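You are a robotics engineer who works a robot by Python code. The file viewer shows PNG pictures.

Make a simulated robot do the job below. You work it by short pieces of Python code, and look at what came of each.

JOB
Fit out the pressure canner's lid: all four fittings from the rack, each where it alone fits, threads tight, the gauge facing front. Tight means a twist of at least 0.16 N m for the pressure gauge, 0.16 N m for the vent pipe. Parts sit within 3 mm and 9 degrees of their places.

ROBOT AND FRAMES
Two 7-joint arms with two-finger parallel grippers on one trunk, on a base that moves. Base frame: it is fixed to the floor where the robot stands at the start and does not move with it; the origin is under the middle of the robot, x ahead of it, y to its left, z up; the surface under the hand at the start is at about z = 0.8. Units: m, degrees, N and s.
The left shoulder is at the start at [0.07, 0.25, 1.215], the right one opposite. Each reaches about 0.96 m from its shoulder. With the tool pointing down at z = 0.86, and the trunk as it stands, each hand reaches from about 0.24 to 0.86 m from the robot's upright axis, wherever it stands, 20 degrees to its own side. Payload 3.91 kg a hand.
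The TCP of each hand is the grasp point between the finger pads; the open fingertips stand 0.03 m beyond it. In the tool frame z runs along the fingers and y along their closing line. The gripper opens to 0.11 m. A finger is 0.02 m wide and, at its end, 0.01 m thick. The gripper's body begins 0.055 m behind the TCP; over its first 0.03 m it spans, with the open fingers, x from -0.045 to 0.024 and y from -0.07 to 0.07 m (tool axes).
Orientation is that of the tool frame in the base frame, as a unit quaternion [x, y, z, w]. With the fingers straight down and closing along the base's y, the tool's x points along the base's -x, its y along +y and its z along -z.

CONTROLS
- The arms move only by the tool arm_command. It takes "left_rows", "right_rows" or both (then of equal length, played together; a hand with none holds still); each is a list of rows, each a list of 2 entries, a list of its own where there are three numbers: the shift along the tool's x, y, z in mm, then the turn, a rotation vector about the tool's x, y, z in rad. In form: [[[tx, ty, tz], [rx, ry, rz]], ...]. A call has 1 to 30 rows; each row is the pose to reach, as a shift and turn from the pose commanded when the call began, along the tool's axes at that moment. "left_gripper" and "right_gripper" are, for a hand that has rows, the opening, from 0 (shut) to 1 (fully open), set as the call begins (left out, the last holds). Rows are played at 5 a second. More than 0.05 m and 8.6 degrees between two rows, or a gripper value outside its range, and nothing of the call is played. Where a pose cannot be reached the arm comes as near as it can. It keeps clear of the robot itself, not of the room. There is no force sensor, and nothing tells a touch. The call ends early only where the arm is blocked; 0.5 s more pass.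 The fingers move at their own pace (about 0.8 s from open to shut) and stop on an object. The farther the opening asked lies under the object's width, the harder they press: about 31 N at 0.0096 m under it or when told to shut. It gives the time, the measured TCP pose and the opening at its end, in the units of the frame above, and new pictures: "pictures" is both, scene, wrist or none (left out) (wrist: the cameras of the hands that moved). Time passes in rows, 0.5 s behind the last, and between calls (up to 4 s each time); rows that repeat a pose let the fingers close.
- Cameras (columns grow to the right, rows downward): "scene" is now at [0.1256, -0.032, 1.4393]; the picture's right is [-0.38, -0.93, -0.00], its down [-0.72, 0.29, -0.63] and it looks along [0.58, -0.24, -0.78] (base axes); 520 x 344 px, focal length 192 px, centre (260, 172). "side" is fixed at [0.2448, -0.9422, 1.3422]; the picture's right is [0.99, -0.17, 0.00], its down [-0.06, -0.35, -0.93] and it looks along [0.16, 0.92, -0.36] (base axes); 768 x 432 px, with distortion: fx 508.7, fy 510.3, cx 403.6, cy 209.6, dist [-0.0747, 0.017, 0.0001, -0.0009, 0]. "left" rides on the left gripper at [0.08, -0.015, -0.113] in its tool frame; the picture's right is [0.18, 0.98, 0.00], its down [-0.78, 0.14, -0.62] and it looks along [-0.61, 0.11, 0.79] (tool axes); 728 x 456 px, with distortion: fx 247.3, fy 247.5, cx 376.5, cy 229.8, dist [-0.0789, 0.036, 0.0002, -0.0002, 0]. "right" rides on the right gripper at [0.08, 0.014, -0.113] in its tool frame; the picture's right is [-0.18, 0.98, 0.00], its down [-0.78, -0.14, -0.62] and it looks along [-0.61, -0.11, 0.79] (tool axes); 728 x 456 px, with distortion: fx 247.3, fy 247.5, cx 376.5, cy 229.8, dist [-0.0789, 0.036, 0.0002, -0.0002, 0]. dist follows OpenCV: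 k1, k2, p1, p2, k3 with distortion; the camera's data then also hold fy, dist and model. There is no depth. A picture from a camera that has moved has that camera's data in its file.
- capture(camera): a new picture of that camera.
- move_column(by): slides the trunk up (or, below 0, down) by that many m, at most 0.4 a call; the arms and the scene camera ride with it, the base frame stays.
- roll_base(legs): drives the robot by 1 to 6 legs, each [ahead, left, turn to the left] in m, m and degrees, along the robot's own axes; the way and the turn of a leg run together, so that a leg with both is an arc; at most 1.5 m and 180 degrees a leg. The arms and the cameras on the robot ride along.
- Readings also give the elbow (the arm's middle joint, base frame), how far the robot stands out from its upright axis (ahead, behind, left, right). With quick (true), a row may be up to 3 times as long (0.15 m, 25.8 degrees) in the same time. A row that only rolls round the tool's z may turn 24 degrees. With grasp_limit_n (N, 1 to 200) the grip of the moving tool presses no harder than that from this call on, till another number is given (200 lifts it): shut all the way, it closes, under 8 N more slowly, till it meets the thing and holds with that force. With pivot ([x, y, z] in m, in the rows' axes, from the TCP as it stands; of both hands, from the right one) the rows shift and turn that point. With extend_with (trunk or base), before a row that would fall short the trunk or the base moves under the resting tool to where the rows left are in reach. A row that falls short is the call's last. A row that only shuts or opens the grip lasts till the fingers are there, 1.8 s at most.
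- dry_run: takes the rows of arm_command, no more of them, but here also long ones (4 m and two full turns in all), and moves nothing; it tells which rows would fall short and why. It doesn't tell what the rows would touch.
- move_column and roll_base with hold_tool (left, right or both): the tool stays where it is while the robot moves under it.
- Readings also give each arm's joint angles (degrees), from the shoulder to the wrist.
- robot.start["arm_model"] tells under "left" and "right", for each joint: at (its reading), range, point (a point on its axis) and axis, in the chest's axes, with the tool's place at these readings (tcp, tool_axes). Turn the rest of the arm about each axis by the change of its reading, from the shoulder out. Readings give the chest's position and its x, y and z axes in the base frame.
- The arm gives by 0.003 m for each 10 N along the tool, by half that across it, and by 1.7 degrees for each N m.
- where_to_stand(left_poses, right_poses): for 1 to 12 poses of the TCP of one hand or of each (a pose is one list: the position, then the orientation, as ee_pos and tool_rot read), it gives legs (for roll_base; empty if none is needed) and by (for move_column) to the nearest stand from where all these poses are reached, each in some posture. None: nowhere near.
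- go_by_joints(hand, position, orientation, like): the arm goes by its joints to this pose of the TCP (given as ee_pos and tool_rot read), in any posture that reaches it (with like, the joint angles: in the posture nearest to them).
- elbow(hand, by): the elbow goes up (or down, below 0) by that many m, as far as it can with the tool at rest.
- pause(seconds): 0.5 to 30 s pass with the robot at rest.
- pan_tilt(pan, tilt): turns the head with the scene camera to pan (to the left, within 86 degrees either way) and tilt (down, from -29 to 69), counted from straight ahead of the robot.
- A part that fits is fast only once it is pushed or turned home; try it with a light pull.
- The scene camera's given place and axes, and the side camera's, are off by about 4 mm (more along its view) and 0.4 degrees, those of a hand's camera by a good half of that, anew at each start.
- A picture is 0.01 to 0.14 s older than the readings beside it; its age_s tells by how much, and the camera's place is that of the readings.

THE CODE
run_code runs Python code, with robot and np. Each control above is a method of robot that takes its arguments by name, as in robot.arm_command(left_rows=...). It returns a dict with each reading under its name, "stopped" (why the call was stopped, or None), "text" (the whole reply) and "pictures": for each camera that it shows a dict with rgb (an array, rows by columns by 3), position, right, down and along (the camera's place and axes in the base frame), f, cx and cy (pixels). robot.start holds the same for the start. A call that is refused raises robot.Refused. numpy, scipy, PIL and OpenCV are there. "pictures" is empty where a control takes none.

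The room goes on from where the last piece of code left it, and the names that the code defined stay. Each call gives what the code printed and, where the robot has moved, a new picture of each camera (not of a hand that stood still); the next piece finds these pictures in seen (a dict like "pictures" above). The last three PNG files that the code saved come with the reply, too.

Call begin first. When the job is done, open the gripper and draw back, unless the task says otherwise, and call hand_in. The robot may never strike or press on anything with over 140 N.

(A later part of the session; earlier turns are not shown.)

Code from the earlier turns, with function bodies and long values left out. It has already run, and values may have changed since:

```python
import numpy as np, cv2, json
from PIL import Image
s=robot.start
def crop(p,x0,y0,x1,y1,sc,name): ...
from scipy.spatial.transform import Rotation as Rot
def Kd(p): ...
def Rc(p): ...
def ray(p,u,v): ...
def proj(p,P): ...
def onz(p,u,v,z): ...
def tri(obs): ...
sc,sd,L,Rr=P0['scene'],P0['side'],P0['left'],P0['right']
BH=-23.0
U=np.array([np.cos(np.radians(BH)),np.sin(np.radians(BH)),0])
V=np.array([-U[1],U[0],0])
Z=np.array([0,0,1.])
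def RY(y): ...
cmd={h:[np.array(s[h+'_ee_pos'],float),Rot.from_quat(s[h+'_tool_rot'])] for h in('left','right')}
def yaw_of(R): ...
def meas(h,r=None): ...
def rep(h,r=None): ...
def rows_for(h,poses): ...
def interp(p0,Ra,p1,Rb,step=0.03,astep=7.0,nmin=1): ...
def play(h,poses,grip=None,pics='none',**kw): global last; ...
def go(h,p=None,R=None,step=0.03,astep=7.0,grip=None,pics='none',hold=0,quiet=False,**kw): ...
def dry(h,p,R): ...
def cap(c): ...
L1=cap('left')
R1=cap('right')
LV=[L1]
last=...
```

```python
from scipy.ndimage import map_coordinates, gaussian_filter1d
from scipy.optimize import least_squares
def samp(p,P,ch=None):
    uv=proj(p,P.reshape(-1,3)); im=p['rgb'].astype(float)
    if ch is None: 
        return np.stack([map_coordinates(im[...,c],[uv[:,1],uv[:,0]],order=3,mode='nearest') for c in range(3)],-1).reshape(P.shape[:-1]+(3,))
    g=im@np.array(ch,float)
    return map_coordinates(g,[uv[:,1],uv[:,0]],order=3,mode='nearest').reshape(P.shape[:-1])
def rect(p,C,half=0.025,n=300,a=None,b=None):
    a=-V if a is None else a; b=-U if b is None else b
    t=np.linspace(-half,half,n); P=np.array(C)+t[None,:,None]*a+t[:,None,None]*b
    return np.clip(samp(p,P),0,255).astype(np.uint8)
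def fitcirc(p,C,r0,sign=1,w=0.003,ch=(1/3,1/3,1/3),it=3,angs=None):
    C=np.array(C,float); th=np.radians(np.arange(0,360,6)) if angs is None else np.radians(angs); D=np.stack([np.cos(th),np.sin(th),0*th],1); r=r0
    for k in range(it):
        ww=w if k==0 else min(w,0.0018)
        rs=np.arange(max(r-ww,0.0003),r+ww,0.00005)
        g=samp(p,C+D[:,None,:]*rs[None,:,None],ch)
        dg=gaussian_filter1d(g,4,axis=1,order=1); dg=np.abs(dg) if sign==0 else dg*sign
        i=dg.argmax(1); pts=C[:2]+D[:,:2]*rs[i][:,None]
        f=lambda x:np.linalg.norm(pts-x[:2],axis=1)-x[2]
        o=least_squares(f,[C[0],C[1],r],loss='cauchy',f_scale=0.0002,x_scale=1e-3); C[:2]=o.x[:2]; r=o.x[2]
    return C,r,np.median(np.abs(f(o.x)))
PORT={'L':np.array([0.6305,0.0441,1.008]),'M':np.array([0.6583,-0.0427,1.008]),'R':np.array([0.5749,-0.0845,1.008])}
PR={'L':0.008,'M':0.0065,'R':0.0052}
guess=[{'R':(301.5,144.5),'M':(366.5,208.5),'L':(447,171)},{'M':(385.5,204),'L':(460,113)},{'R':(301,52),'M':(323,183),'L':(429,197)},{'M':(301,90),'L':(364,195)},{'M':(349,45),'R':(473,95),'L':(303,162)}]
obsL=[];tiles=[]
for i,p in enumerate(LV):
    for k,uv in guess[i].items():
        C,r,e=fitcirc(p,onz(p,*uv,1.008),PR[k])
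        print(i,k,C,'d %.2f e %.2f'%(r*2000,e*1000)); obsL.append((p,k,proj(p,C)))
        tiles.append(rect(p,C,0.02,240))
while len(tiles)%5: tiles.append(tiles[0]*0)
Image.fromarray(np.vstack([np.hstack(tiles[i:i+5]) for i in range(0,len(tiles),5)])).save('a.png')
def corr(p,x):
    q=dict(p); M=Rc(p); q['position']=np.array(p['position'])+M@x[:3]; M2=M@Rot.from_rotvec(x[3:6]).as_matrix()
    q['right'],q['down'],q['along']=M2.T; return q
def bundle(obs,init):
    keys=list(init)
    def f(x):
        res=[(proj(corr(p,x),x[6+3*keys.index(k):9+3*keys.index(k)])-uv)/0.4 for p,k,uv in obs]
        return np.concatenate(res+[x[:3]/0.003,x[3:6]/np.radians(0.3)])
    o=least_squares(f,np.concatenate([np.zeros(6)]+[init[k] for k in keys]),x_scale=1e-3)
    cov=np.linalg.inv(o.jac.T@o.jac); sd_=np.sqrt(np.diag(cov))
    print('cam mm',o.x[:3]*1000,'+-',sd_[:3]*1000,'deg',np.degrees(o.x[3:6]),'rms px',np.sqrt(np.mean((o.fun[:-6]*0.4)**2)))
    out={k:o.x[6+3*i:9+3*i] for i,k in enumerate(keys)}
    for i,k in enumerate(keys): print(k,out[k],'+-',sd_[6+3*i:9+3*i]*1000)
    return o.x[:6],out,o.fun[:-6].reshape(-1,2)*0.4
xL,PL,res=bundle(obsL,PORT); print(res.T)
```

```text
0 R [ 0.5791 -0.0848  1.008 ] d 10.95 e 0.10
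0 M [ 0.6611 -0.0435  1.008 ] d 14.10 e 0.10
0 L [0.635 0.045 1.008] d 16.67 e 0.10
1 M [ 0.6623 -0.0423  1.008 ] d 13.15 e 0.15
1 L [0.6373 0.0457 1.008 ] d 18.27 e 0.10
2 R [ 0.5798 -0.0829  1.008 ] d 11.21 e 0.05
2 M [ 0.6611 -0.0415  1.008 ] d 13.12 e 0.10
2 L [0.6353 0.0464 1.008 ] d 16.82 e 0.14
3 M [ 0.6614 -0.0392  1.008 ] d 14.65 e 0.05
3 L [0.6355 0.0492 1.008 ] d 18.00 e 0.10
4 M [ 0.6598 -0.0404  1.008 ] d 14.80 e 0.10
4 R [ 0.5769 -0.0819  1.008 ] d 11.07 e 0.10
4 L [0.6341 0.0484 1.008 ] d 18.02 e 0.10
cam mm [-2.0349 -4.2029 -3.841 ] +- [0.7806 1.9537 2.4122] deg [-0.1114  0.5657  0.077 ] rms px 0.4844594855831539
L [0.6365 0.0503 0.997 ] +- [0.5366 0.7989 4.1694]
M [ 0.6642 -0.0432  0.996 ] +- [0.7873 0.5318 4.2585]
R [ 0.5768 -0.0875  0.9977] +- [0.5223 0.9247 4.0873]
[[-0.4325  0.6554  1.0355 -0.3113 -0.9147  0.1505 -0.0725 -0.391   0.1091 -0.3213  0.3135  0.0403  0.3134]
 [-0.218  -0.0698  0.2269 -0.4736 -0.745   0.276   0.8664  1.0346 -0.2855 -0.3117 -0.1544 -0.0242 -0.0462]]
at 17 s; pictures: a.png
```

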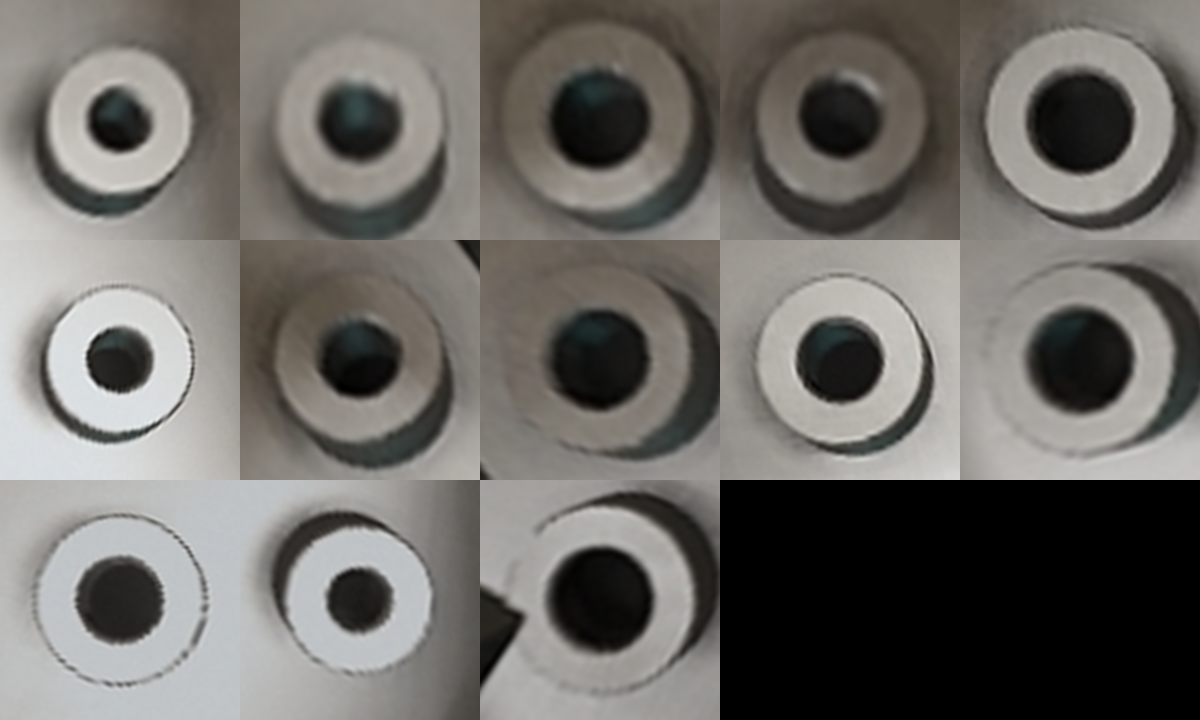

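```python
AM=s['arm_model']
def fk(h,q,r=None):
    r=r or last; m=AM[h]; Rm=np.eye(3); t=np.zeros(3); pts=[]
    for i in range(7):
        a=np.array(m['axis'][i]);a=a/np.linalg.norm(a); c=np.array(m['point'][i]); pts.append(Rm@c+t)
        Ri=Rot.from_rotvec(a*np.radians(q[i]-m['at'][i])).as_matrix()
        t=Rm@(c-Ri@c)+t; Rm=Rm@Ri
    Cx=np.array(r['chest axes']).T; cp=np.array(r['chest position'])
    return Cx@(Rm@np.array(m['tcp'])+t)+cp, Rot.from_matrix(Cx@Rm@np.array(m['tool_axes']).T), np.array([Cx@x+cp for x in pts])
print(fk('left',last['left_joint angles'])[0],meas('left')[0],fk('right',last['right_joint angles'])[0],meas('right')[0])
def ik(h,p,R,q0,wq=0.0003):
    lo,hi=np.array(AM[h]['range']).T; q0=np.clip(np.array(q0,float),lo+4,hi-4)
    def f(q):
        P,RR,_=fk(h,q); return np.concatenate([(P-p)*10,(RR*R.inv()).as_rotvec()*2,(q-q0)*wq*0.1])
    o=least_squares(f,q0,bounds=(lo+3,hi-3)); return o.x,np.linalg.norm(o.fun[:6])
CAMT={'left':np.array([0.08,-0.015,-0.113]),'right':np.array([0.08,0.014,-0.113])}
def obs_pose(h,campos,phi,down,under=True):
    z=np.array([np.cos(np.radians(phi))*np.cos(np.radians(down)),np.sin(np.radians(phi))*np.cos(np.radians(down)),-np.sin(np.radians(down))])
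    x=(-Z if under else Z); x=x-z*(x@z); x/=np.linalg.norm(x); R=Rot.from_matrix(np.array([x,np.cross(z,x),z]).T)
    return np.array(campos)-R.apply(CAMT[h]),R
print('sealer',tri([(sd,494,68),(L,700,372)]), tri([(sd,492,160),(L,595,262),(sc,12,183)]))
rng=np.random.default_rng(0)
for under in (True,False):
  for phi in (-113,-90,-70):
    d=np.array([np.cos(np.radians(phi)),np.sin(np.radians(phi)),0])
    p,R=obs_pose('left',np.array([0.63,-0.03,1.06 if under else 1.14])-0.30*d,phi,12 if under else 0,under)
    sols=[]
    for q0 in ([100,15,-95,85,-75,85,-130],[100,15,-95,85,-75,85,100],[30,60,-30,90,80,-60,0],[20,40,0,90,0,0,0],[20,40,0,90,-90,60,-100]):
        q,e=ik('left',p,R,q0)
        if e<0.01: print(under,phi,p,np.round(q),'elbow',fk('left',q)[2][3],'wrist',fk('left',q)[2][5])
```

```text
[0.5869 0.0033 1.0922] [0.5895 0.0032 1.0924] [ 0.4169 -0.3381  1.0011] [ 0.4191 -0.3391  0.9996]
sealer (array([0.7776, 0.5558, 1.192 ]), [[-0.4, 0.4], [0.0, 0.9]]) (array([0.8058, 0.618 , 0.8922]), [[-1.8, -0.8], [-2.6, 3.3], [1.0, 2.2]])
True -113 [0.7113 0.1232 1.1148] [ 103.   20. -138.   49. -154.  -92. -113.] elbow [0.4457 0.375  1.2824] wrist [0.784  0.2943 1.1543]
True -113 [0.7113 0.1232 1.1148] [ 76.  26. -67.  49. -32.  93.  94.] elbow [0.4313 0.4065 1.1341] wrist [0.7839 0.2943 1.1544]
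True -113 [0.7113 0.1232 1.1148] [  63.   13.  -23.   49.  111. -108.  -75.] elbow [0.4292 0.3356 1.0556] wrist [0.784  0.2943 1.1543]
True -113 [0.7113 0.1232 1.1148] [ 75.  25. -64.  49. -35.  94.  95.] elbow [0.4308 0.4032 1.1259] wrist [0.7839 0.2943 1.1544]
True -113 [0.7113 0.1232 1.1148] [ 100.   22. -130.   49. -161.  -91. -110.] elbow [0.4437 0.3878 1.2674] wrist [0.784  0.2943 1.1543]
True -90 [0.645  0.1428 1.1148] [ 115.   40. -139.   88. -150.  -55. -118.] elbow [0.3656 0.4945 1.3326] wrist [0.645  0.3287 1.1543]
True -90 [0.645  0.1428 1.1148] [ 71.  48. -70.  88. -31.  55. 105.] elbow [0.3386 0.5353 1.1269] wrist [0.6449 0.3287 1.1543]
True -90 [0.645  0.1428 1.1148] [ 45.  28. -21.  88. 110. -79. -55.] elbow [0.3371 0.4316 0.9757] wrist [0.645  0.3287 1.1543]
True -90 [0.645  0.1428 1.1148] [ 68.  47. -65.  88. -35.  57. 107.] elbow [0.3377 0.5318 1.1138] wrist [0.6449 0.3287 1.1543]
True -90 [0.645  0.1428 1.1148] [ 109.   44. -129.   88. -161.  -52. -111.] elbow [0.3593 0.515  1.2992] wrist [0.645  0.3287 1.1543]
True -70 [0.585  0.1375 1.1148] [ 118.   53. -135.  113. -135.  -22. -134.] elbow [0.3012 0.5609 1.3185] wrist [0.5214 0.3122 1.1543]
True -70 [0.585  0.1375 1.1148] [ 74.  61. -79. 113. -42.  22. 122.] elbow [0.2758 0.5897 1.1577] wrist [0.5214 0.3122 1.1543]
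True -70 [0.585  0.1375 1.1148] [ 34.  40. -23. 113.  96. -53. -33.] elbow [0.2629 0.4999 0.9666] wrist [0.5214 0.3122 1.1544]
True -70 [0.585  0.1375 1.1148] [  92.   61. -102.  113.  -13.   17.   96.] elbow [0.2837 0.5895 1.217 ] wrist [0.5214 0.3122 1.1544]
True -70 [0.585  0.1375 1.1148] [ 106.   58. -120.  113. -161.  -18. -112.] elbow [0.2918 0.5799 1.2679] wrist [0.5214 0.3122 1.1543]
False -113 [0.6893 0.148  1.06  ] [ 71.  30. -74.  51. -17.  93. -96.] elbow [0.4114 0.4301 1.1027] wrist [0.7635 0.3229 1.0599]
False -113 [0.6893 0.148  1.06  ] [  91.   26. -125.   51. -158.  -94.   65.] elbow [0.4372 0.4131 1.2104] wrist [0.7635 0.3229 1.0599]
False -113 [0.6893 0.148  1.06  ] [  58.   21.  -36.   51.  132. -102.   98.] elbow [0.3994 0.3826 1.0263] wrist [0.7635 0.3229 1.0599]
False -113 [0.6893 0.148  1.06  ] [ 58.  22. -38.  51. -45. 101. -83.] elbow [0.3998 0.3875 1.0306] wrist [0.7635 0.3229 1.0599]
False -113 [0.6893 0.148  1.06  ] [ 54.  13. -14.  51. -66. 110. -77.] elbow [0.3983 0.3323 0.9977] wrist [0.7635 0.3229 1.0599]
False -90 [0.615 0.157 1.06 ] [ 67.  52. -79.  90.  -9.  53. -99.] elbow [0.3121 0.5538 1.1134] wrist [0.615 0.347 1.06 ]
False -90 [0.615 0.157 1.06 ] [  94.   49. -120.   90. -157.  -55.   57.] elbow [0.3457 0.5416 1.224 ] wrist [0.615  0.347  1.0599]
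False -90 [0.615 0.157 1.06 ] [ 42.  42. -39.  90. 139. -62. 103.] elbow [0.2873 0.5078 0.9965] wrist [0.6151 0.347  1.0599]
False -90 [0.615 0.157 1.06 ] [ 38.  38. -32.  90. -48.  66. -73.] elbow [0.2837 0.4875 0.9714] wrist [0.615  0.347  1.0599]
False -90 [0.615 0.157 1.06 ] [ 32.  26. -14.  90. -64.  78. -64.] elbow [0.2807 0.4179 0.9167] wrist [0.615  0.347  1.0599]
False -70 [0.5519 0.1406 1.06  ] [  51.   61.  -67.  115.  -12.   20. -100.] elbow [0.2378 0.5919 1.0886] wrist [0.487  0.3191 1.06  ]
False -70 [0.5519 0.1406 1.06  ] [  82.   62. -105.  115. -144.  -23.   38.] elbow [0.271  0.5954 1.1795] wrist [0.487  0.3191 1.0599]
False -70 [0.5519 0.1406 1.06  ] [ 36.  56. -48. 115. 140. -24. 104.] elbow [0.2199 0.5745 1.0324] wrist [0.487  0.3192 1.0599]
False -70 [0.5519 0.1406 1.06  ] [ 25.  49. -32. 115. -59.  32. -61.] elbow [0.2038 0.5426 0.9748] wrist [0.4869 0.3191 1.0599]
False -70 [0.5519 0.1406 1.06  ] [ 16.  29. -11. 115. -80.  53. -50.] elbow [0.1861 0.4415 0.8816] wrist [0.4869 0.3191 1.0599]
at 17 s; pictures: none, as the robot has not moved
```

```python
go('left',[0.58,0.16,1.22],160,astep=8)
def dirv(phi): return np.array([np.cos(np.radians(phi)),np.sin(np.radians(phi)),0])
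p,R=obs_pose('left',np.array([0.63,-0.03,1.17])-0.38*dirv(-95),-95,12)
q,e=ik('left',p,R,[80,45,-80,88,-31,55,105]); print(p,q,e,fk('left',q)[2])
last=robot.go_by_joints(hand='left',position=p.tolist(),orientation=R.as_quat().tolist(),like=q.tolist()); cmd['left']=[p,R]; rep('left')
```

```text
left t 19.4 pos [0.5792 0.1622 1.2216] yaw 160.08 err mm [-0.8  2.2  1.6] rot [-0.04 -0.23  0.08] w 0.1102 J [118.7, 35.8, -99.9, 95.4, -66.7, 94.9, 38.6] stop None
[0.667  0.2206 1.2248] [ 85.2449  49.301  -74.1789  75.3956 -22.5312  73.1781 105.5577] 1.0118027352182836e-06 [[0.0705 0.1753 1.2139]
 [0.0704 0.2509 1.2137]
 [0.1483 0.3419 1.2071]
 [0.3453 0.5416 1.1958]
 [0.4594 0.5102 1.2163]
 [0.6831 0.4057 1.2643]
 [0.6785 0.3521 1.2529]]
left t 22.1 pos [0.6673 0.2199 1.2245] yaw -95.22 err mm [ 0.3 -0.7 -0.3] rot [-0.22  0.04 -0.24] w 0.1102 J [98.5, 50.5, -95.9, 76.1, -8.2, 70.7, 96.2] stop None
at 22 s; pictures: scene, left, side
```

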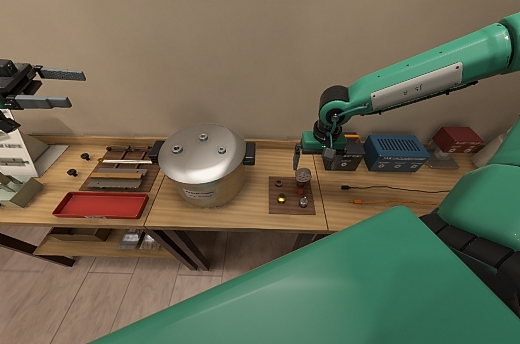

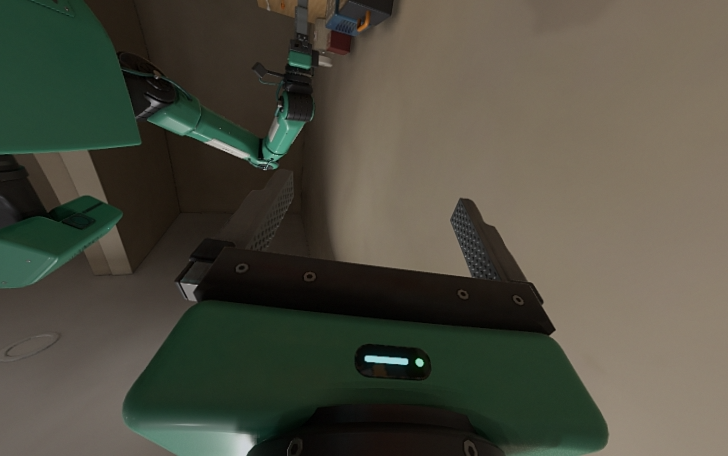

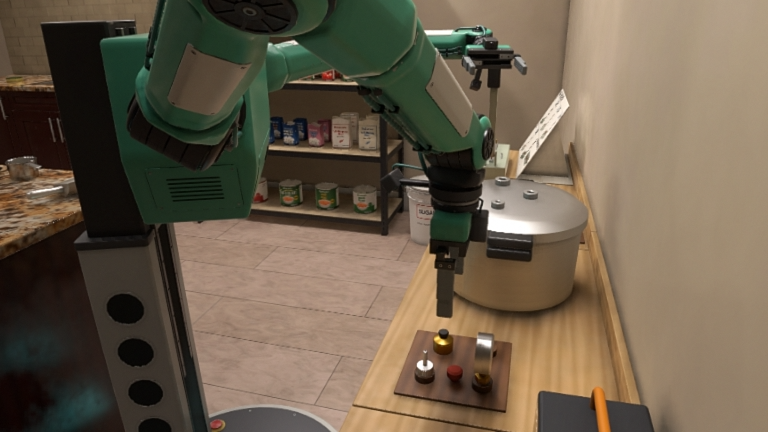

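```python
def uvz(X): return np.array([X@U,X@V,X[2]])
def B(u,v,z): return u*U+v*V+z*Z
for n,o in dict(gaugeface=[(R1,391.5,178),(sc,302.6,176),(L,238,49)],
   vent_tip=[(R1,380.4,97),(sd,425.2,351.5),(Rr,453.5,105)],
   knob=[(R1,460.5,98),(sd,443.6,331.5),(Rr,485,123),(L,298,44.5)],
   plug=[(R1,392.3,133.8),(sd,455,370),(Rr,444,126),(L,257.5,34)],
   socket=[(R1,459.5,158),(Rr,469,153),(L,290.3,83.5),(sc,278.2,183.3)],
   handle_near=[(sd,487.5,237),(L,322,125),(R1,660,193)],
   handle_far=[(sd,531.5,241),(L,302,159),(R1,607,271)]).items():
    X,e=tri(o); print(n,X,uvz(X),e)
```

```text
gaugeface [ 0.4594 -0.3381  0.8819] [ 0.555  -0.1317  0.8819] [[6.4, 2.7], [0.7, 1.7], [-2.8, -0.3]]
vent_tip [ 0.3852 -0.3143  0.8614] [ 0.4774 -0.1388  0.8614] [[-2.4, 0.5], [-0.9, 1.0], [1.6, 1.2]]
knob [ 0.4339 -0.2455  0.8431] [ 0.4953 -0.0564  0.8431] [[1.3, 0.8], [0.5, 1.9], [1.7, 1.1], [-1.1, -2.8]]
plug [ 0.4324 -0.3237  0.8248] [ 0.5245 -0.129   0.8248] [[0.9, 0.6], [-0.1, 2.3], [2.1, 1.1], [-1.8, -2.3]]
socket [ 0.5081 -0.2681  0.8124] [ 0.5724 -0.0482  0.8124] [[0.8, 0.4], [0.6, 1.9], [-0.5, -0.1], [0.6, 1.3]]
handle_near [ 0.5278 -0.1716  0.975 ] [0.5529 0.0483 0.975 ] [[0.9, 2.7], [0.5, -3.0], [12.0, 6.0]]
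handle_far [ 0.5938 -0.2048  0.9765] [0.6266 0.0434 0.9765] [[-0.0, 3.1], [-1.1, -0.7], [9.5, 3.2]]
at 22 s; pictures: none, as the robot has not moved
```

```python
RV=[R1]
def settle(t=0.5):
    global last
    last=robot.pause(seconds=t); return last
def tilt(yaw,pitch):  # pitch>0: fingers swing away from the camera's side
    return RY(yaw)*Rot.from_euler('y',-pitch,degrees=True)
print(tilt(-23,20).apply([0,0,1]))
for p,R in ((B(0.52,-0.11,0.96),RY(BH)),(B(0.50,-0.11,0.96),tilt(BH,30)),(B(0.53,-0.12,0.96),RY(35)),(B(0.53,-0.17,0.96),tilt(40,35)),(B(0.52,-0.14,0.97),RY(-100)),(B(0.50,-0.13,0.97),RY(-170))):
    go('right',p,R,astep=8,hold=2); settle(); RV.append(cap('right'))
Image.fromarray(np.vstack([np.hstack([RV[i]['rgb'][:300],RV[i+1]['rgb'][:300]]) for i in (1,3,5)])).save('a.png')
```

```text
[ 0.3148 -0.1336 -0.9397]
right t 23.7 pos [ 0.4343 -0.3049  0.9609] yaw -22.84 err mm [-1.4 -0.5  0.9] rot [0.16 0.2  0.16] w 0.11 J [-46.0, 131.1, 23.5, 128.8, -84.5, 50.2, -95.8] stop None
right t 25.4 pos [ 0.4191 -0.2957  0.9602] yaw -23.08 err mm [1.8 0.9 0.2] rot [ 0.64  1.51 -0.08] w 0.11 J [-50.3, 134.5, 22.8, 144.3, -133.8, 62.2, -51.3] stop None
right t 28.2 pos [ 0.4433 -0.3168  0.9593] yaw 35.17 err mm [ 2.3  0.7 -0.7] rot [0.6  1.51 0.17] w 0.11 J [-44.3, 133.3, 19.2, 126.1, -79.5, 47.0, -159.5] stop None
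right t 30.6 pos [ 0.4226 -0.3635  0.9595] yaw 39.41 err mm [ 1.2  0.1 -0.5] rot [ 0.52  1.29 -0.2 ] w 0.11 J [-10.6, 108.9, -20.1, 133.5, -101.7, 20.4, -172.0] stop None
right t 35.2 pos [ 0.4246 -0.3322  0.9697] yaw -99.98 err mm [ 0.6 -0.1 -0.3] rot [0.63 1.57 0.02] w 0.11 J [35.7, 64.8, -37.1, 128.7, -103.9, 103.7, -27.7] stop None
right t 38.1 pos [ 0.4109 -0.3155  0.9696] yaw -170.02 err mm [ 1.4 -0.5 -0.4] rot [ 0.57  1.43 -0.02] w 0.11 J [39.3, 65.2, -41.8, 131.7, -102.9, 102.9, 46.6] stop None
at 39 s; pictures: scene, right, side, a.png
```

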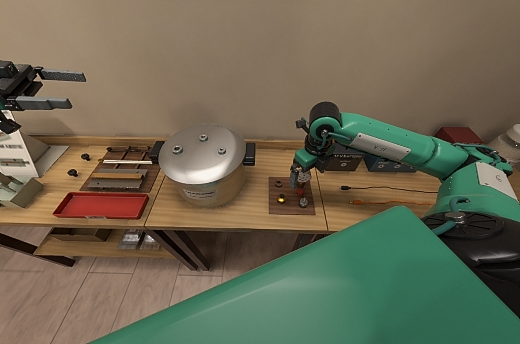

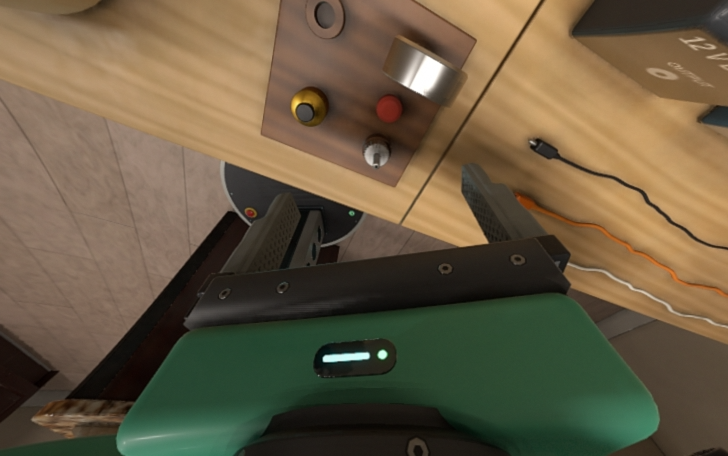

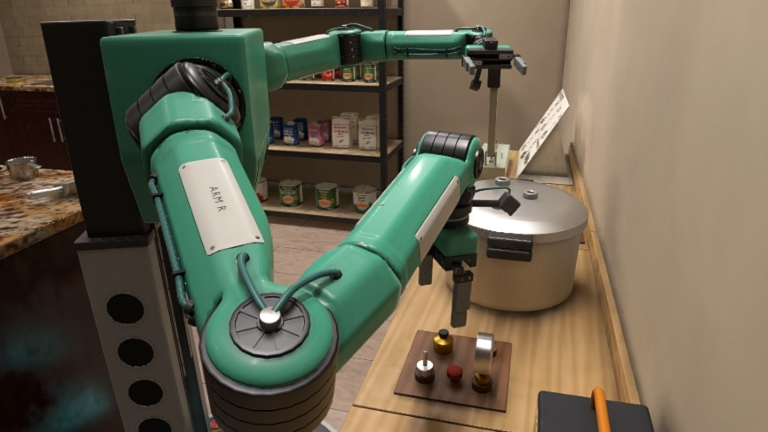

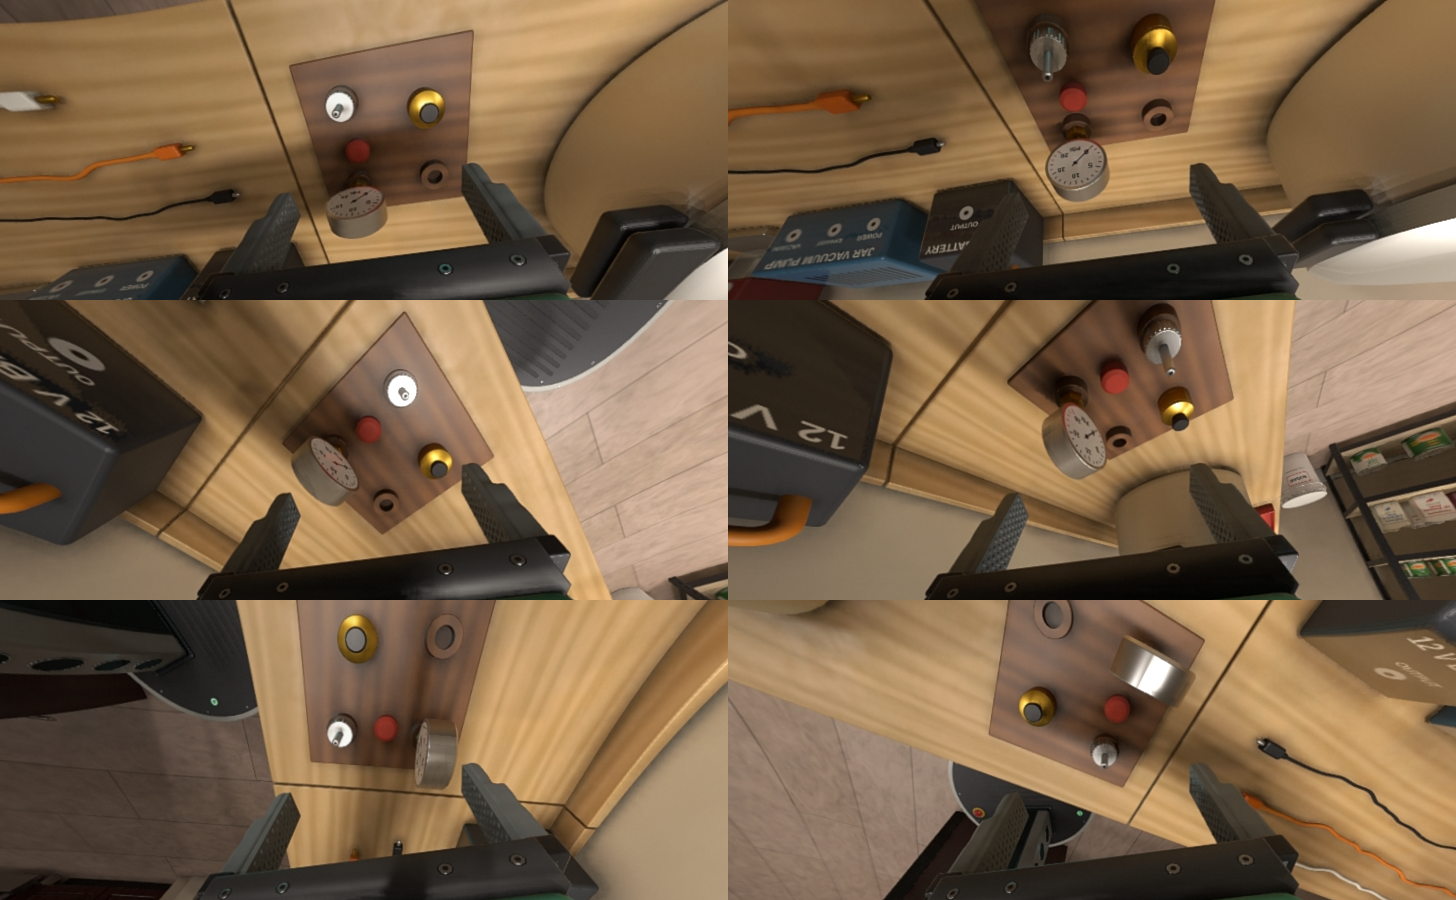

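```python
def servo(h,p,R,n=2,tol=0.0004,atol=0.2,quiet=False):
    p=np.array(p,float); R=RY(R) if np.isscalar(R) else R
    for i in range(n):
        mp,mR=meas(h)
        if np.linalg.norm(mp-p)<tol and np.degrees((mR*R.inv()).magnitude())<atol: break
        cmd[h]=[mp,mR]; go(h,p,R,hold=1,quiet=True)
    if not quiet: rep(h)
go('right',B(0.50,-0.13,1.12),-120,astep=8,quiet=True)
servo('right',B(0.50,-0.13,1.12),-120)
PV=[]
for p,R in ((B(0.58,0.18,1.12),RY(-90)),(B(0.60,0.21,1.075),RY(BH)),(B(0.57,0.21,1.09),tilt(BH,30)),(B(0.60,0.24,1.08),RY(30)),(B(0.58,0.18,1.08),RY(-110)),(B(0.56,0.20,1.08),RY(-190))):
    print(dry('right',p,R))
    go('right',p,R,astep=8,hold=2); settle(); PV.append(cap('right'))
Image.fromarray(np.vstack([np.hstack([PV[i]['rgb'][:300],PV[i+1]['rgb'][:300]]) for i in (0,2,4)])).save('a.png')
```

```text
right t 41.4 pos [ 0.4096 -0.3157  1.1203] yaw -119.84 err mm [ 0.1 -0.7  0.3] rot [-0.31  0.08  0.16] w 0.11 J [74.9, 68.7, -55.7, 131.8, -80.7, 108.8, 2.7] stop None
every row is in reach
right t 44.3 pos [ 0.6044 -0.0608  1.1206] yaw -90.00 err mm [0.2 0.1 0.6] rot [-0.49  0.16 -0.  ] w 0.11 J [93.3, 23.3, -81.2, 90.8, -87.0, 100.4, -22.0] stop None
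every row is in reach
right t 48.0 pos [ 0.6345 -0.0403  1.0741] yaw -22.84 err mm [ 0.1  0.8 -0.9] rot [-0.34  0.07  0.16] w 0.11 J [89.8, 19.5, -83.1, 84.3, -91.2, 96.9, -92.4] stop None
every row is in reach
right t 49.9 pos [ 0.6059 -0.0294  1.0901] yaw -22.83 err mm [-0.8  0.   0.1] rot [-0.25 -0.23  0.13] w 0.11 J [95.9, 18.7, -92.0, 102.8, -113.9, 97.2, -74.8] stop None
every row is in reach
right t 52.6 pos [ 0.646  -0.0127  1.0798] yaw 30.13 err mm [-0.1  0.8 -0.2] rot [-0.22 -0.06  0.13] w 0.11 J [92.6, 15.4, -86.6, 79.3, -88.5, 94.5, -146.2] stop None
every row is in reach
right t 57.2 pos [ 0.603  -0.0609  1.0807] yaw -109.95 err mm [-1.2  0.   0.7] rot [-0.41 -0.01  0.05] w 0.11 J [93.9, 24.3, -88.0, 92.2, -86.6, 93.6, -2.0] stop None
every row is in reach
right t 60.4 pos [ 0.5935 -0.0355  1.0801] yaw 169.90 err mm [-0.1 -0.8  0.1] rot [-0.22  0.13 -0.1 ] w 0.11 J [96.2, 21.6, -90.8, 92.2, -84.3, 91.4, 80.7] stop None
at 61 s; pictures: scene, right, side, a.png
```

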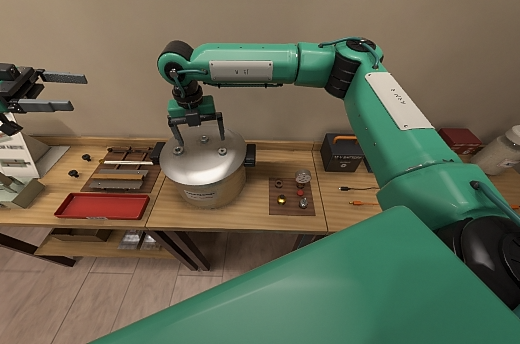

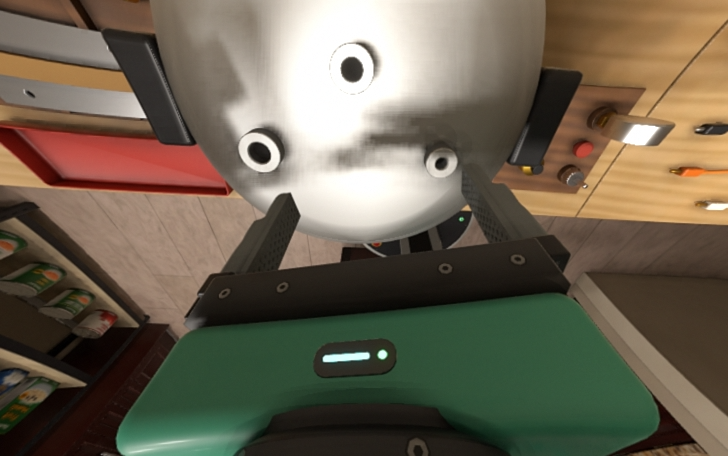

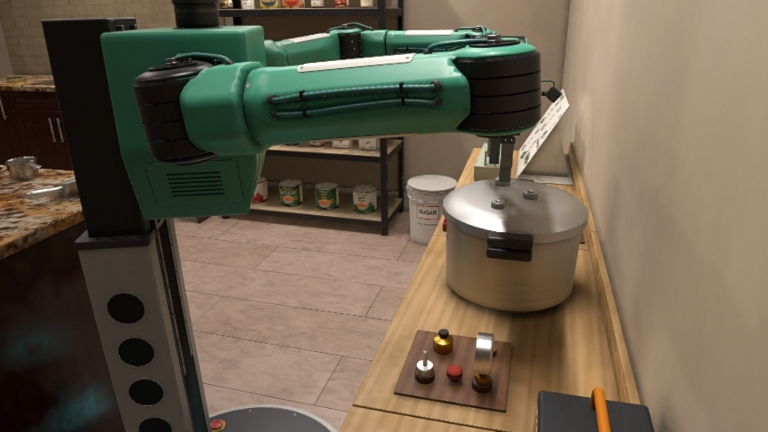

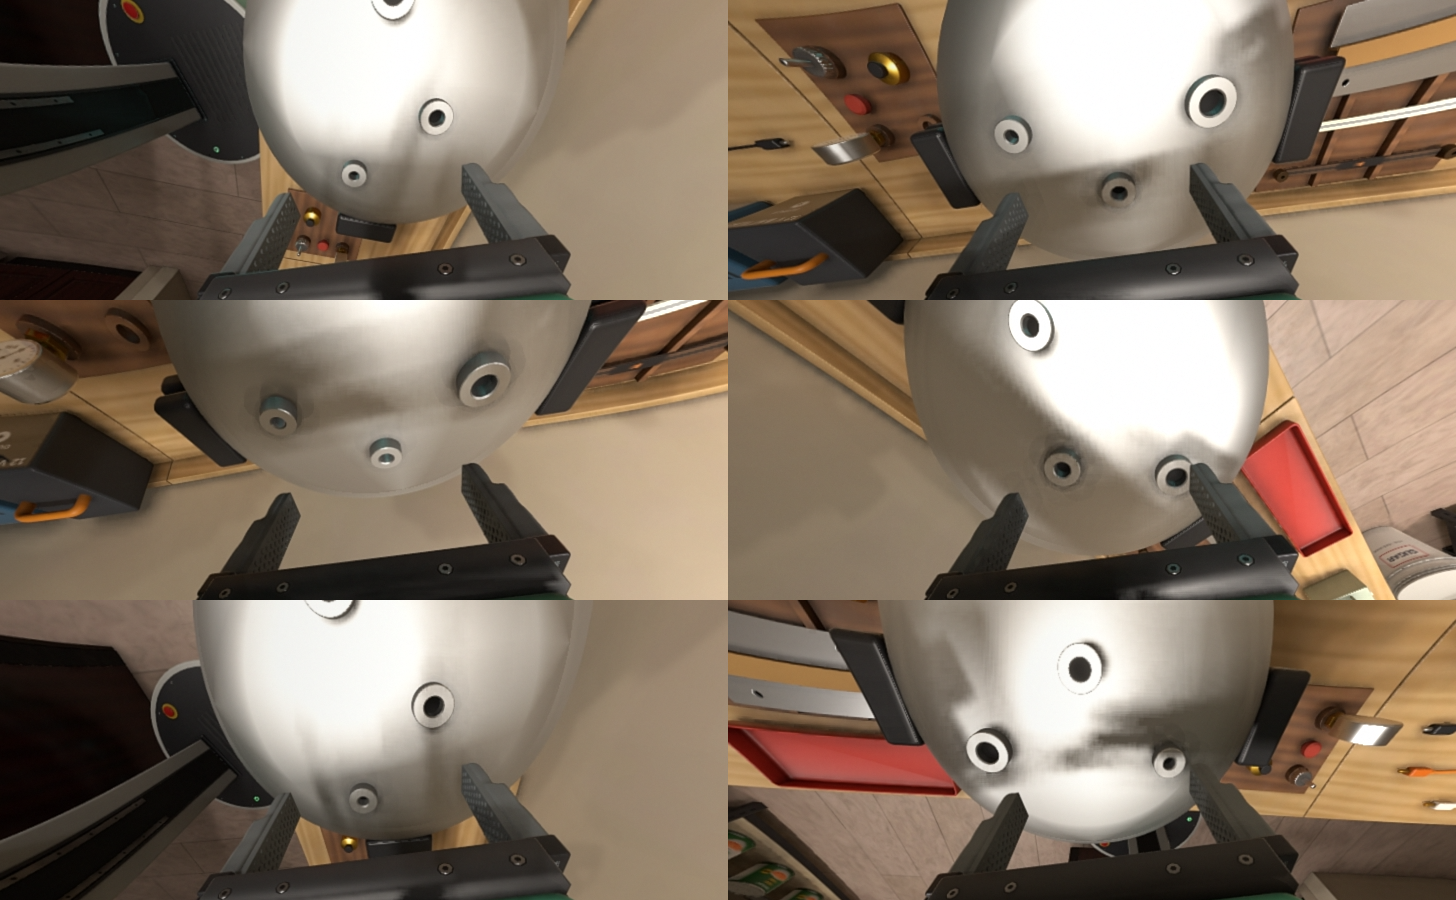

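```python
gp=[{'M':(436.5,118),'R':(353.5,175.5)},{'L':(483.5,102.5),'M':(390,192.5),'R':(284,136)},{'L':(485,384),'M':(386,458),'R':(277.5,421.5)},{'R':(302,325),'M':(334.5,469.5)},{'M':(433.5,706),'R':(363,800.5)},{'M':(352,69),'L':(260,153),'R':(441,163.5)}]
RO={'L':0.016,'M':0.0143,'R':0.0127}
def drawc(t,C,C0,r,half,n,col=(255,0,0)):
    d=C-C0; sc_=(n-1)/(2*half); x=(d@(-V)+half)*sc_; y=(d@(-U)+half)*sc_
    for a in np.radians(np.arange(0,360,15)): cv2.circle(t,(int(round(x+r*sc_*np.cos(a))),int(round(y+r*sc_*np.sin(a)))),1,col,-1)
obsR=[];tiles=[]
for i,p in enumerate(PV):
    for k,uv in gp[i].items():
        uv=(uv[0],uv[1]%300)
        C0=onz(p,*uv,1.003)
        C,r,e=fitcirc(p,C0,PR[k]+0.0004,w=0.002)
        C2,r2,e2=fitcirc(p,C,RO[k],sign=-1,w=0.0012)
        print(i,k,C,'d %.2f e %.2f'%(r*2000,e*1000),(C2-C)*1000,'d %.2f e %.2f'%(r2*2000,e2*1000)); obsR.append((p,k,proj(p,C),proj(p,C2)))
        t=rect(p,C,0.02,240); drawc(t,C,C,r,0.02,240); drawc(t,C2,C,r2,0.02,240,(0,200,0)); tiles.append(t)
def sheet(tiles,n,name):
    tiles=list(tiles)
    while len(tiles)%n: tiles.append(tiles[0]*0)
    Image.fromarray(np.vstack([np.hstack(tiles[i:i+n]) for i in range(0,len(tiles),n)])).save(name)
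sheet(tiles,5,'a.png')
F0={'knob':(B(0.4953,-0.0564,0.843),0.008,-1),'socket':(B(0.5724,-0.0482,0.812),0.008,1),'plug':(B(0.5245,-0.129,0.8248),0.012,-1),'tip':(B(0.4774,-0.1388,0.8614),0.0035,-1)}
tiles=[]
for k,(C,r,sg) in F0.items():
    for p in RV: tiles.append(rect(p,C,0.022,200))
sheet(tiles,7,'b.png')
```

```text
0 M [ 0.6601 -0.0412  1.003 ] d 14.73 e 0.05 [-0.1472  0.2086  0.    ] d 28.27 e 0.10
0 R [ 0.5753 -0.0827  1.003 ] d 10.89 e 0.10 [0.0291 0.1666 0.    ] d 24.80 e 0.10
1 L [0.6343 0.0476 1.003 ] d 18.64 e 0.05 [-0.1672 -0.0292  0.    ] d 32.09 e 0.05
1 M [ 0.6601 -0.0436  1.003 ] d 14.61 e 0.10 [-0.7613  0.2147  0.    ] d 27.95 e 0.30
1 R [ 0.5751 -0.0849  1.003 ] d 10.04 e 0.23 [ 0.0274 -0.5367  0.    ] d 24.81 e 0.10
2 L [0.6351 0.0464 1.003 ] d 16.73 e 0.10 [0.3715 0.1225 0.    ] d 33.03 e 0.09
2 M [ 0.6617 -0.0448  1.003 ] d 14.75 e 0.14 [-0.5912  0.3286  0.    ] d 29.11 e 0.30
2 R [ 0.5766 -0.0869  1.003 ] d 11.42 e 0.06 [-0.3507  0.691   0.    ] d 25.66 e 0.16
3 R [ 0.5752 -0.0869  1.003 ] d 11.34 e 0.05 [-0.0711  0.2303  0.    ] d 24.96 e 0.06
3 M [ 0.6598 -0.0448  1.003 ] d 13.34 e 0.06 [ 0.313  -0.0284  0.    ] d 29.22 e 0.15
4 M [ 0.661  -0.0424  1.003 ] d 15.00 e 0.05 [-0.1057  0.1824  0.    ] d 28.32 e 0.10
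4 R [ 0.5762 -0.0833  1.003 ] d 9.60 e 0.11 [-0.206  -0.3151  0.    ] d 25.46 e 0.15
5 M [ 0.6605 -0.0451  1.003 ] d 14.80 e 0.09 [ 0.0991 -0.0878  0.    ] d 28.32 e 0.14
5 L [0.6346 0.0466 1.003 ] d 18.46 e 0.06 [-0.0192 -0.1757  0.    ] d 32.40 e 0.09
5 R [ 0.5748 -0.087   1.003 ] d 10.86 e 0.10 [ 0.6529 -0.4241  0.    ] d 25.36 e 0.11
at 61 s; pictures: a.png, b.png
```

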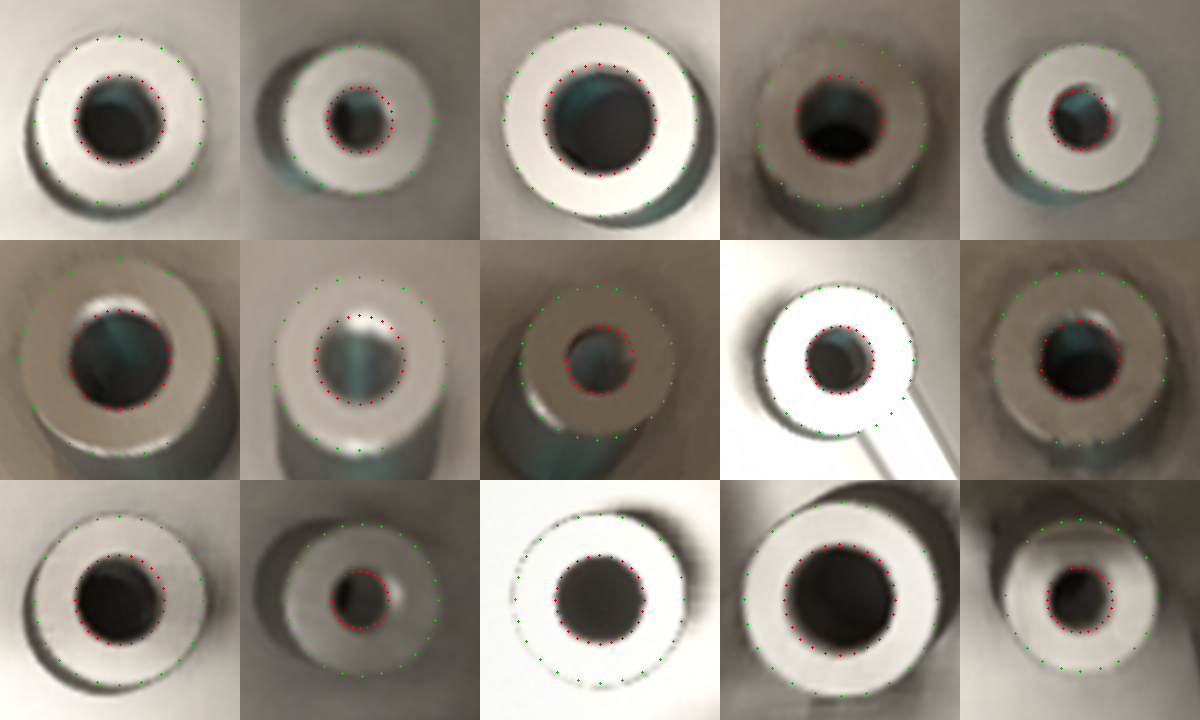

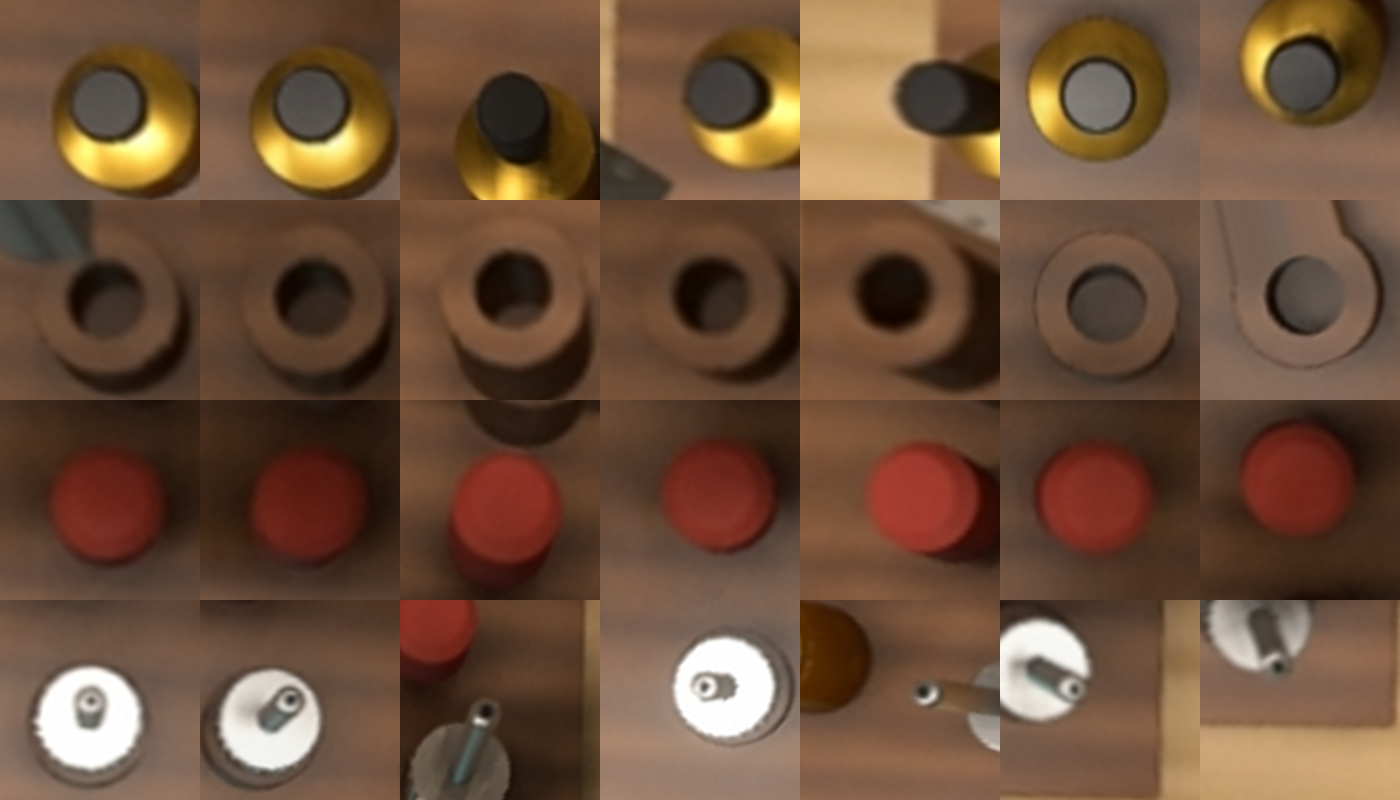

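```python
def tile2uv(p,C,x,y,half=0.022,n=200):
    return proj(p,C+(x/(n-1)*2-1)*half*(-V)+(y/(n-1)*2-1)*half*(-U))
ob=[]
use=[2,2,2, 2,2,3,3,3,3,2,3,2,3,2,2]
for j,(p,k,a,b) in enumerate(obsR):
    w={3:0,4:1,5:1,6:0,7:0.6,9:1,11:1,14:0.3}.get(j,0.3)
    ob.append((p,k,a*(1-w)+b*w))
tips=[(90.5,700),(290,699.5),(486,709.5),(705,686.5),(926.5,692),(1074,688.5),(1278,666)]
knobs=[(106.5,103),(311,103),(512,107),(722,93),(929,97),(1098,95),(1302.5,76.5)]
for i,p in enumerate(RV):
    ob.append((p,'tip',tile2uv(p,F0['tip'][0],tips[i][0]-200*i,tips[i][1]-600)))
    ob.append((p,'knob',tile2uv(p,F0['knob'][0],knobs[i][0]-200*i,knobs[i][1])))
    C,r,e=fitcirc(p,F0['socket'][0],0.0085,w=0.004); print(C,r,e); ob.append((p,'socket',proj(p,C)))
init=dict(PORT); init.update({k:F0[k][0] for k in('tip','knob','socket')})
xR,PT,res=bundle(ob,init); print(res.T)
for k in PT: print(k,uvz(PT[k]))
```

```text
[ 0.5074 -0.2693  0.812 ] 0.008587532652305208 9.56789937461705e-05
[ 0.5071 -0.271   0.812 ] 0.008659280245145283 9.220715222890957e-05
[ 0.5089 -0.2717  0.812 ] 0.008650342186224177 5.728068799038238e-05
[ 0.5077 -0.2708  0.812 ] 0.008573606153128166 9.726420091527976e-05
[ 0.5101 -0.2674  0.812 ] 0.008460156854319712 0.00010250174552397379
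[ 0.5067 -0.2691  0.812 ] 0.008804094730712734 5.122086073902198e-05
[ 0.5085 -0.2695  0.812 ] 0.008774205271656312 5.610393202321821e-05
cam mm [-0.9185 -0.1488  0.9741] +- [0.4405 0.5781 0.8052] deg [-0.4709  0.2091  0.3071] rms px 0.6866176049379705
L [0.6341 0.0451 1.007 ] +- [0.3246 0.4089 0.4594]
M [ 0.6595 -0.0438  1.0067] +- [0.2692 0.183  0.5036]
R [ 0.5762 -0.0845  1.0067] +- [0.2654 0.317  0.4564]
tip [ 0.3889 -0.314   0.8562] +- [0.2143 0.1731 0.3476]
knob [ 0.4352 -0.2481  0.8419] +- [0.2258 0.2912 0.4276]
socket [ 0.5053 -0.2716  0.8202] +- [0.3886 0.2886 0.6227]
[[ 0.2665  0.6398 -0.8209 -0.3684 -0.5334 -0.1902 -0.0969  0.1145  0.5351  0.3684  0.1264  0.505  -2.2947 -1.1386 -2.2543 -0.3491 -0.9048 -0.7478  0.7098
   0.5088  0.0789  0.3178  0.6144 -0.0098  0.9642  0.7457  0.425   0.4586 -0.4411 -0.1214  1.3658  0.7478  0.7916  0.996  -0.127  -0.2328]
 [ 1.5222  1.0882 -0.3277 -0.3422  0.055   0.0449 -0.709   0.0543 -0.8617 -0.3782  1.1131  0.8718 -0.4313  0.0334 -1.0169  0.0603 -0.0564 -0.54    0.1348
   0.2004 -0.1778 -0.0822  0.3824  0.5101 -0.6767 -0.3651 -0.2761  0.0582 -0.6146 -0.1109  0.1378 -0.089  -0.1342  0.2271  0.8255  0.2104]]
L [0.566  0.2893 1.007 ]
M [0.6242 0.2173 1.0067]
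R [0.5635 0.1474 1.0067]
tip [ 0.4807 -0.1371  0.8562]
knob [ 0.4975 -0.0584  0.8419]
socket [ 0.5713 -0.0525  0.8202]
at 61 s; pictures: none, as the robot has not moved
```

```python
for p in RV+PV:
    ep,eR=p['ee']; print(eR.inv().apply(p['position']-ep)*1000, np.degrees((eR.inv()*Rot.from_matrix(Rc(p))).as_rotvec()))
def elev(p,C,half=0.03,z0=0.80,z1=0.92,res=8000,grid=True):
    C=np.array(C,float); d=C-p['position']; d[2]=0; d/=np.linalg.norm(d); a=np.array([d[1],-d[0],0])
    t=np.arange(-half,half,1/res); zz=np.arange(z1,z0,-1/res)
    P=np.array([C[0],C[1],0])+t[None,:,None]*a+zz[:,None,None]*Z
    im=np.ascontiguousarray(np.clip(samp(p,P),0,255).astype(np.uint8))
    if grid:
        for z in np.arange(np.ceil(z0*100)/100,z1,0.01):
            y=int(round((z1-z)*res)); cv2.line(im,(0,y),(14,y),(0,255,0),1); cv2.putText(im,'%.2f'%z,(16,y+4),0,0.4,(0,255,0),1)
        for x in np.arange(-np.floor(half*200)/200,half,0.005):
            xx=int(round((x+half)*res)); cv2.line(im,(xx,0),(xx,20 if abs(x)<1e-6 else 8),(0,255,0),1)
    return im
RVc=[corr(p,xR) for p in RV]
sheet([elev(RVc[i],C,0.025,0.785,0.875,6000) for i in (2,4) for C in (PT['tip'],PT['knob'],B(0.526,-0.131,0))],3,'a.png')
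sheet([elev(RVc[i],B(0.572,-0.132,0),0.04,0.79,0.93,6000) for i in (2,4)],2,'b.png')
sheet([elev(sd,C,0.025,0.785,0.925,6000) for C in (PT['tip'],PT['knob'],B(0.526,-0.131,0),B(0.572,-0.132,0))],4,'c.png')
```

```text
[  81.4823   14.7038 -114.1189] [-27.7629 -33.0313  96.1476]
[  82.1874   15.3042 -113.0284] [-27.7327 -33.0922  96.0712]
[  81.236    13.5915 -112.2069] [-27.6845 -33.0743  96.1458]
[  81.0513   14.6031 -111.5614] [-27.6303 -33.1767  95.9794]
[  80.8022   13.8401 -112.8777] [-27.7797 -32.9182  96.1704]
[  80.5246   14.5307 -112.3461] [-27.4504 -33.1241  96.2144]
[  80.2133   13.2954 -112.328 ] [-27.5727 -32.9031  96.2086]
[  81.4413   12.4804 -113.331 ] [-27.5752 -32.9523  96.1532]
[  80.1866   14.3275 -113.1816] [-27.5976 -33.1241  96.2115]
[  80.9237   14.4248 -112.0197] [-27.6873 -33.132   96.2609]
[  81.2961   14.456  -112.3075] [-27.6217 -33.0861  96.2449]
[  81.0503   14.7188 -111.5392] [-27.6908 -33.0063  96.2179]
[  78.8323   16.4149 -112.6721] [-27.5685 -33.1045  96.1408]
at 61 s; pictures: a.png, b.png, c.png
```

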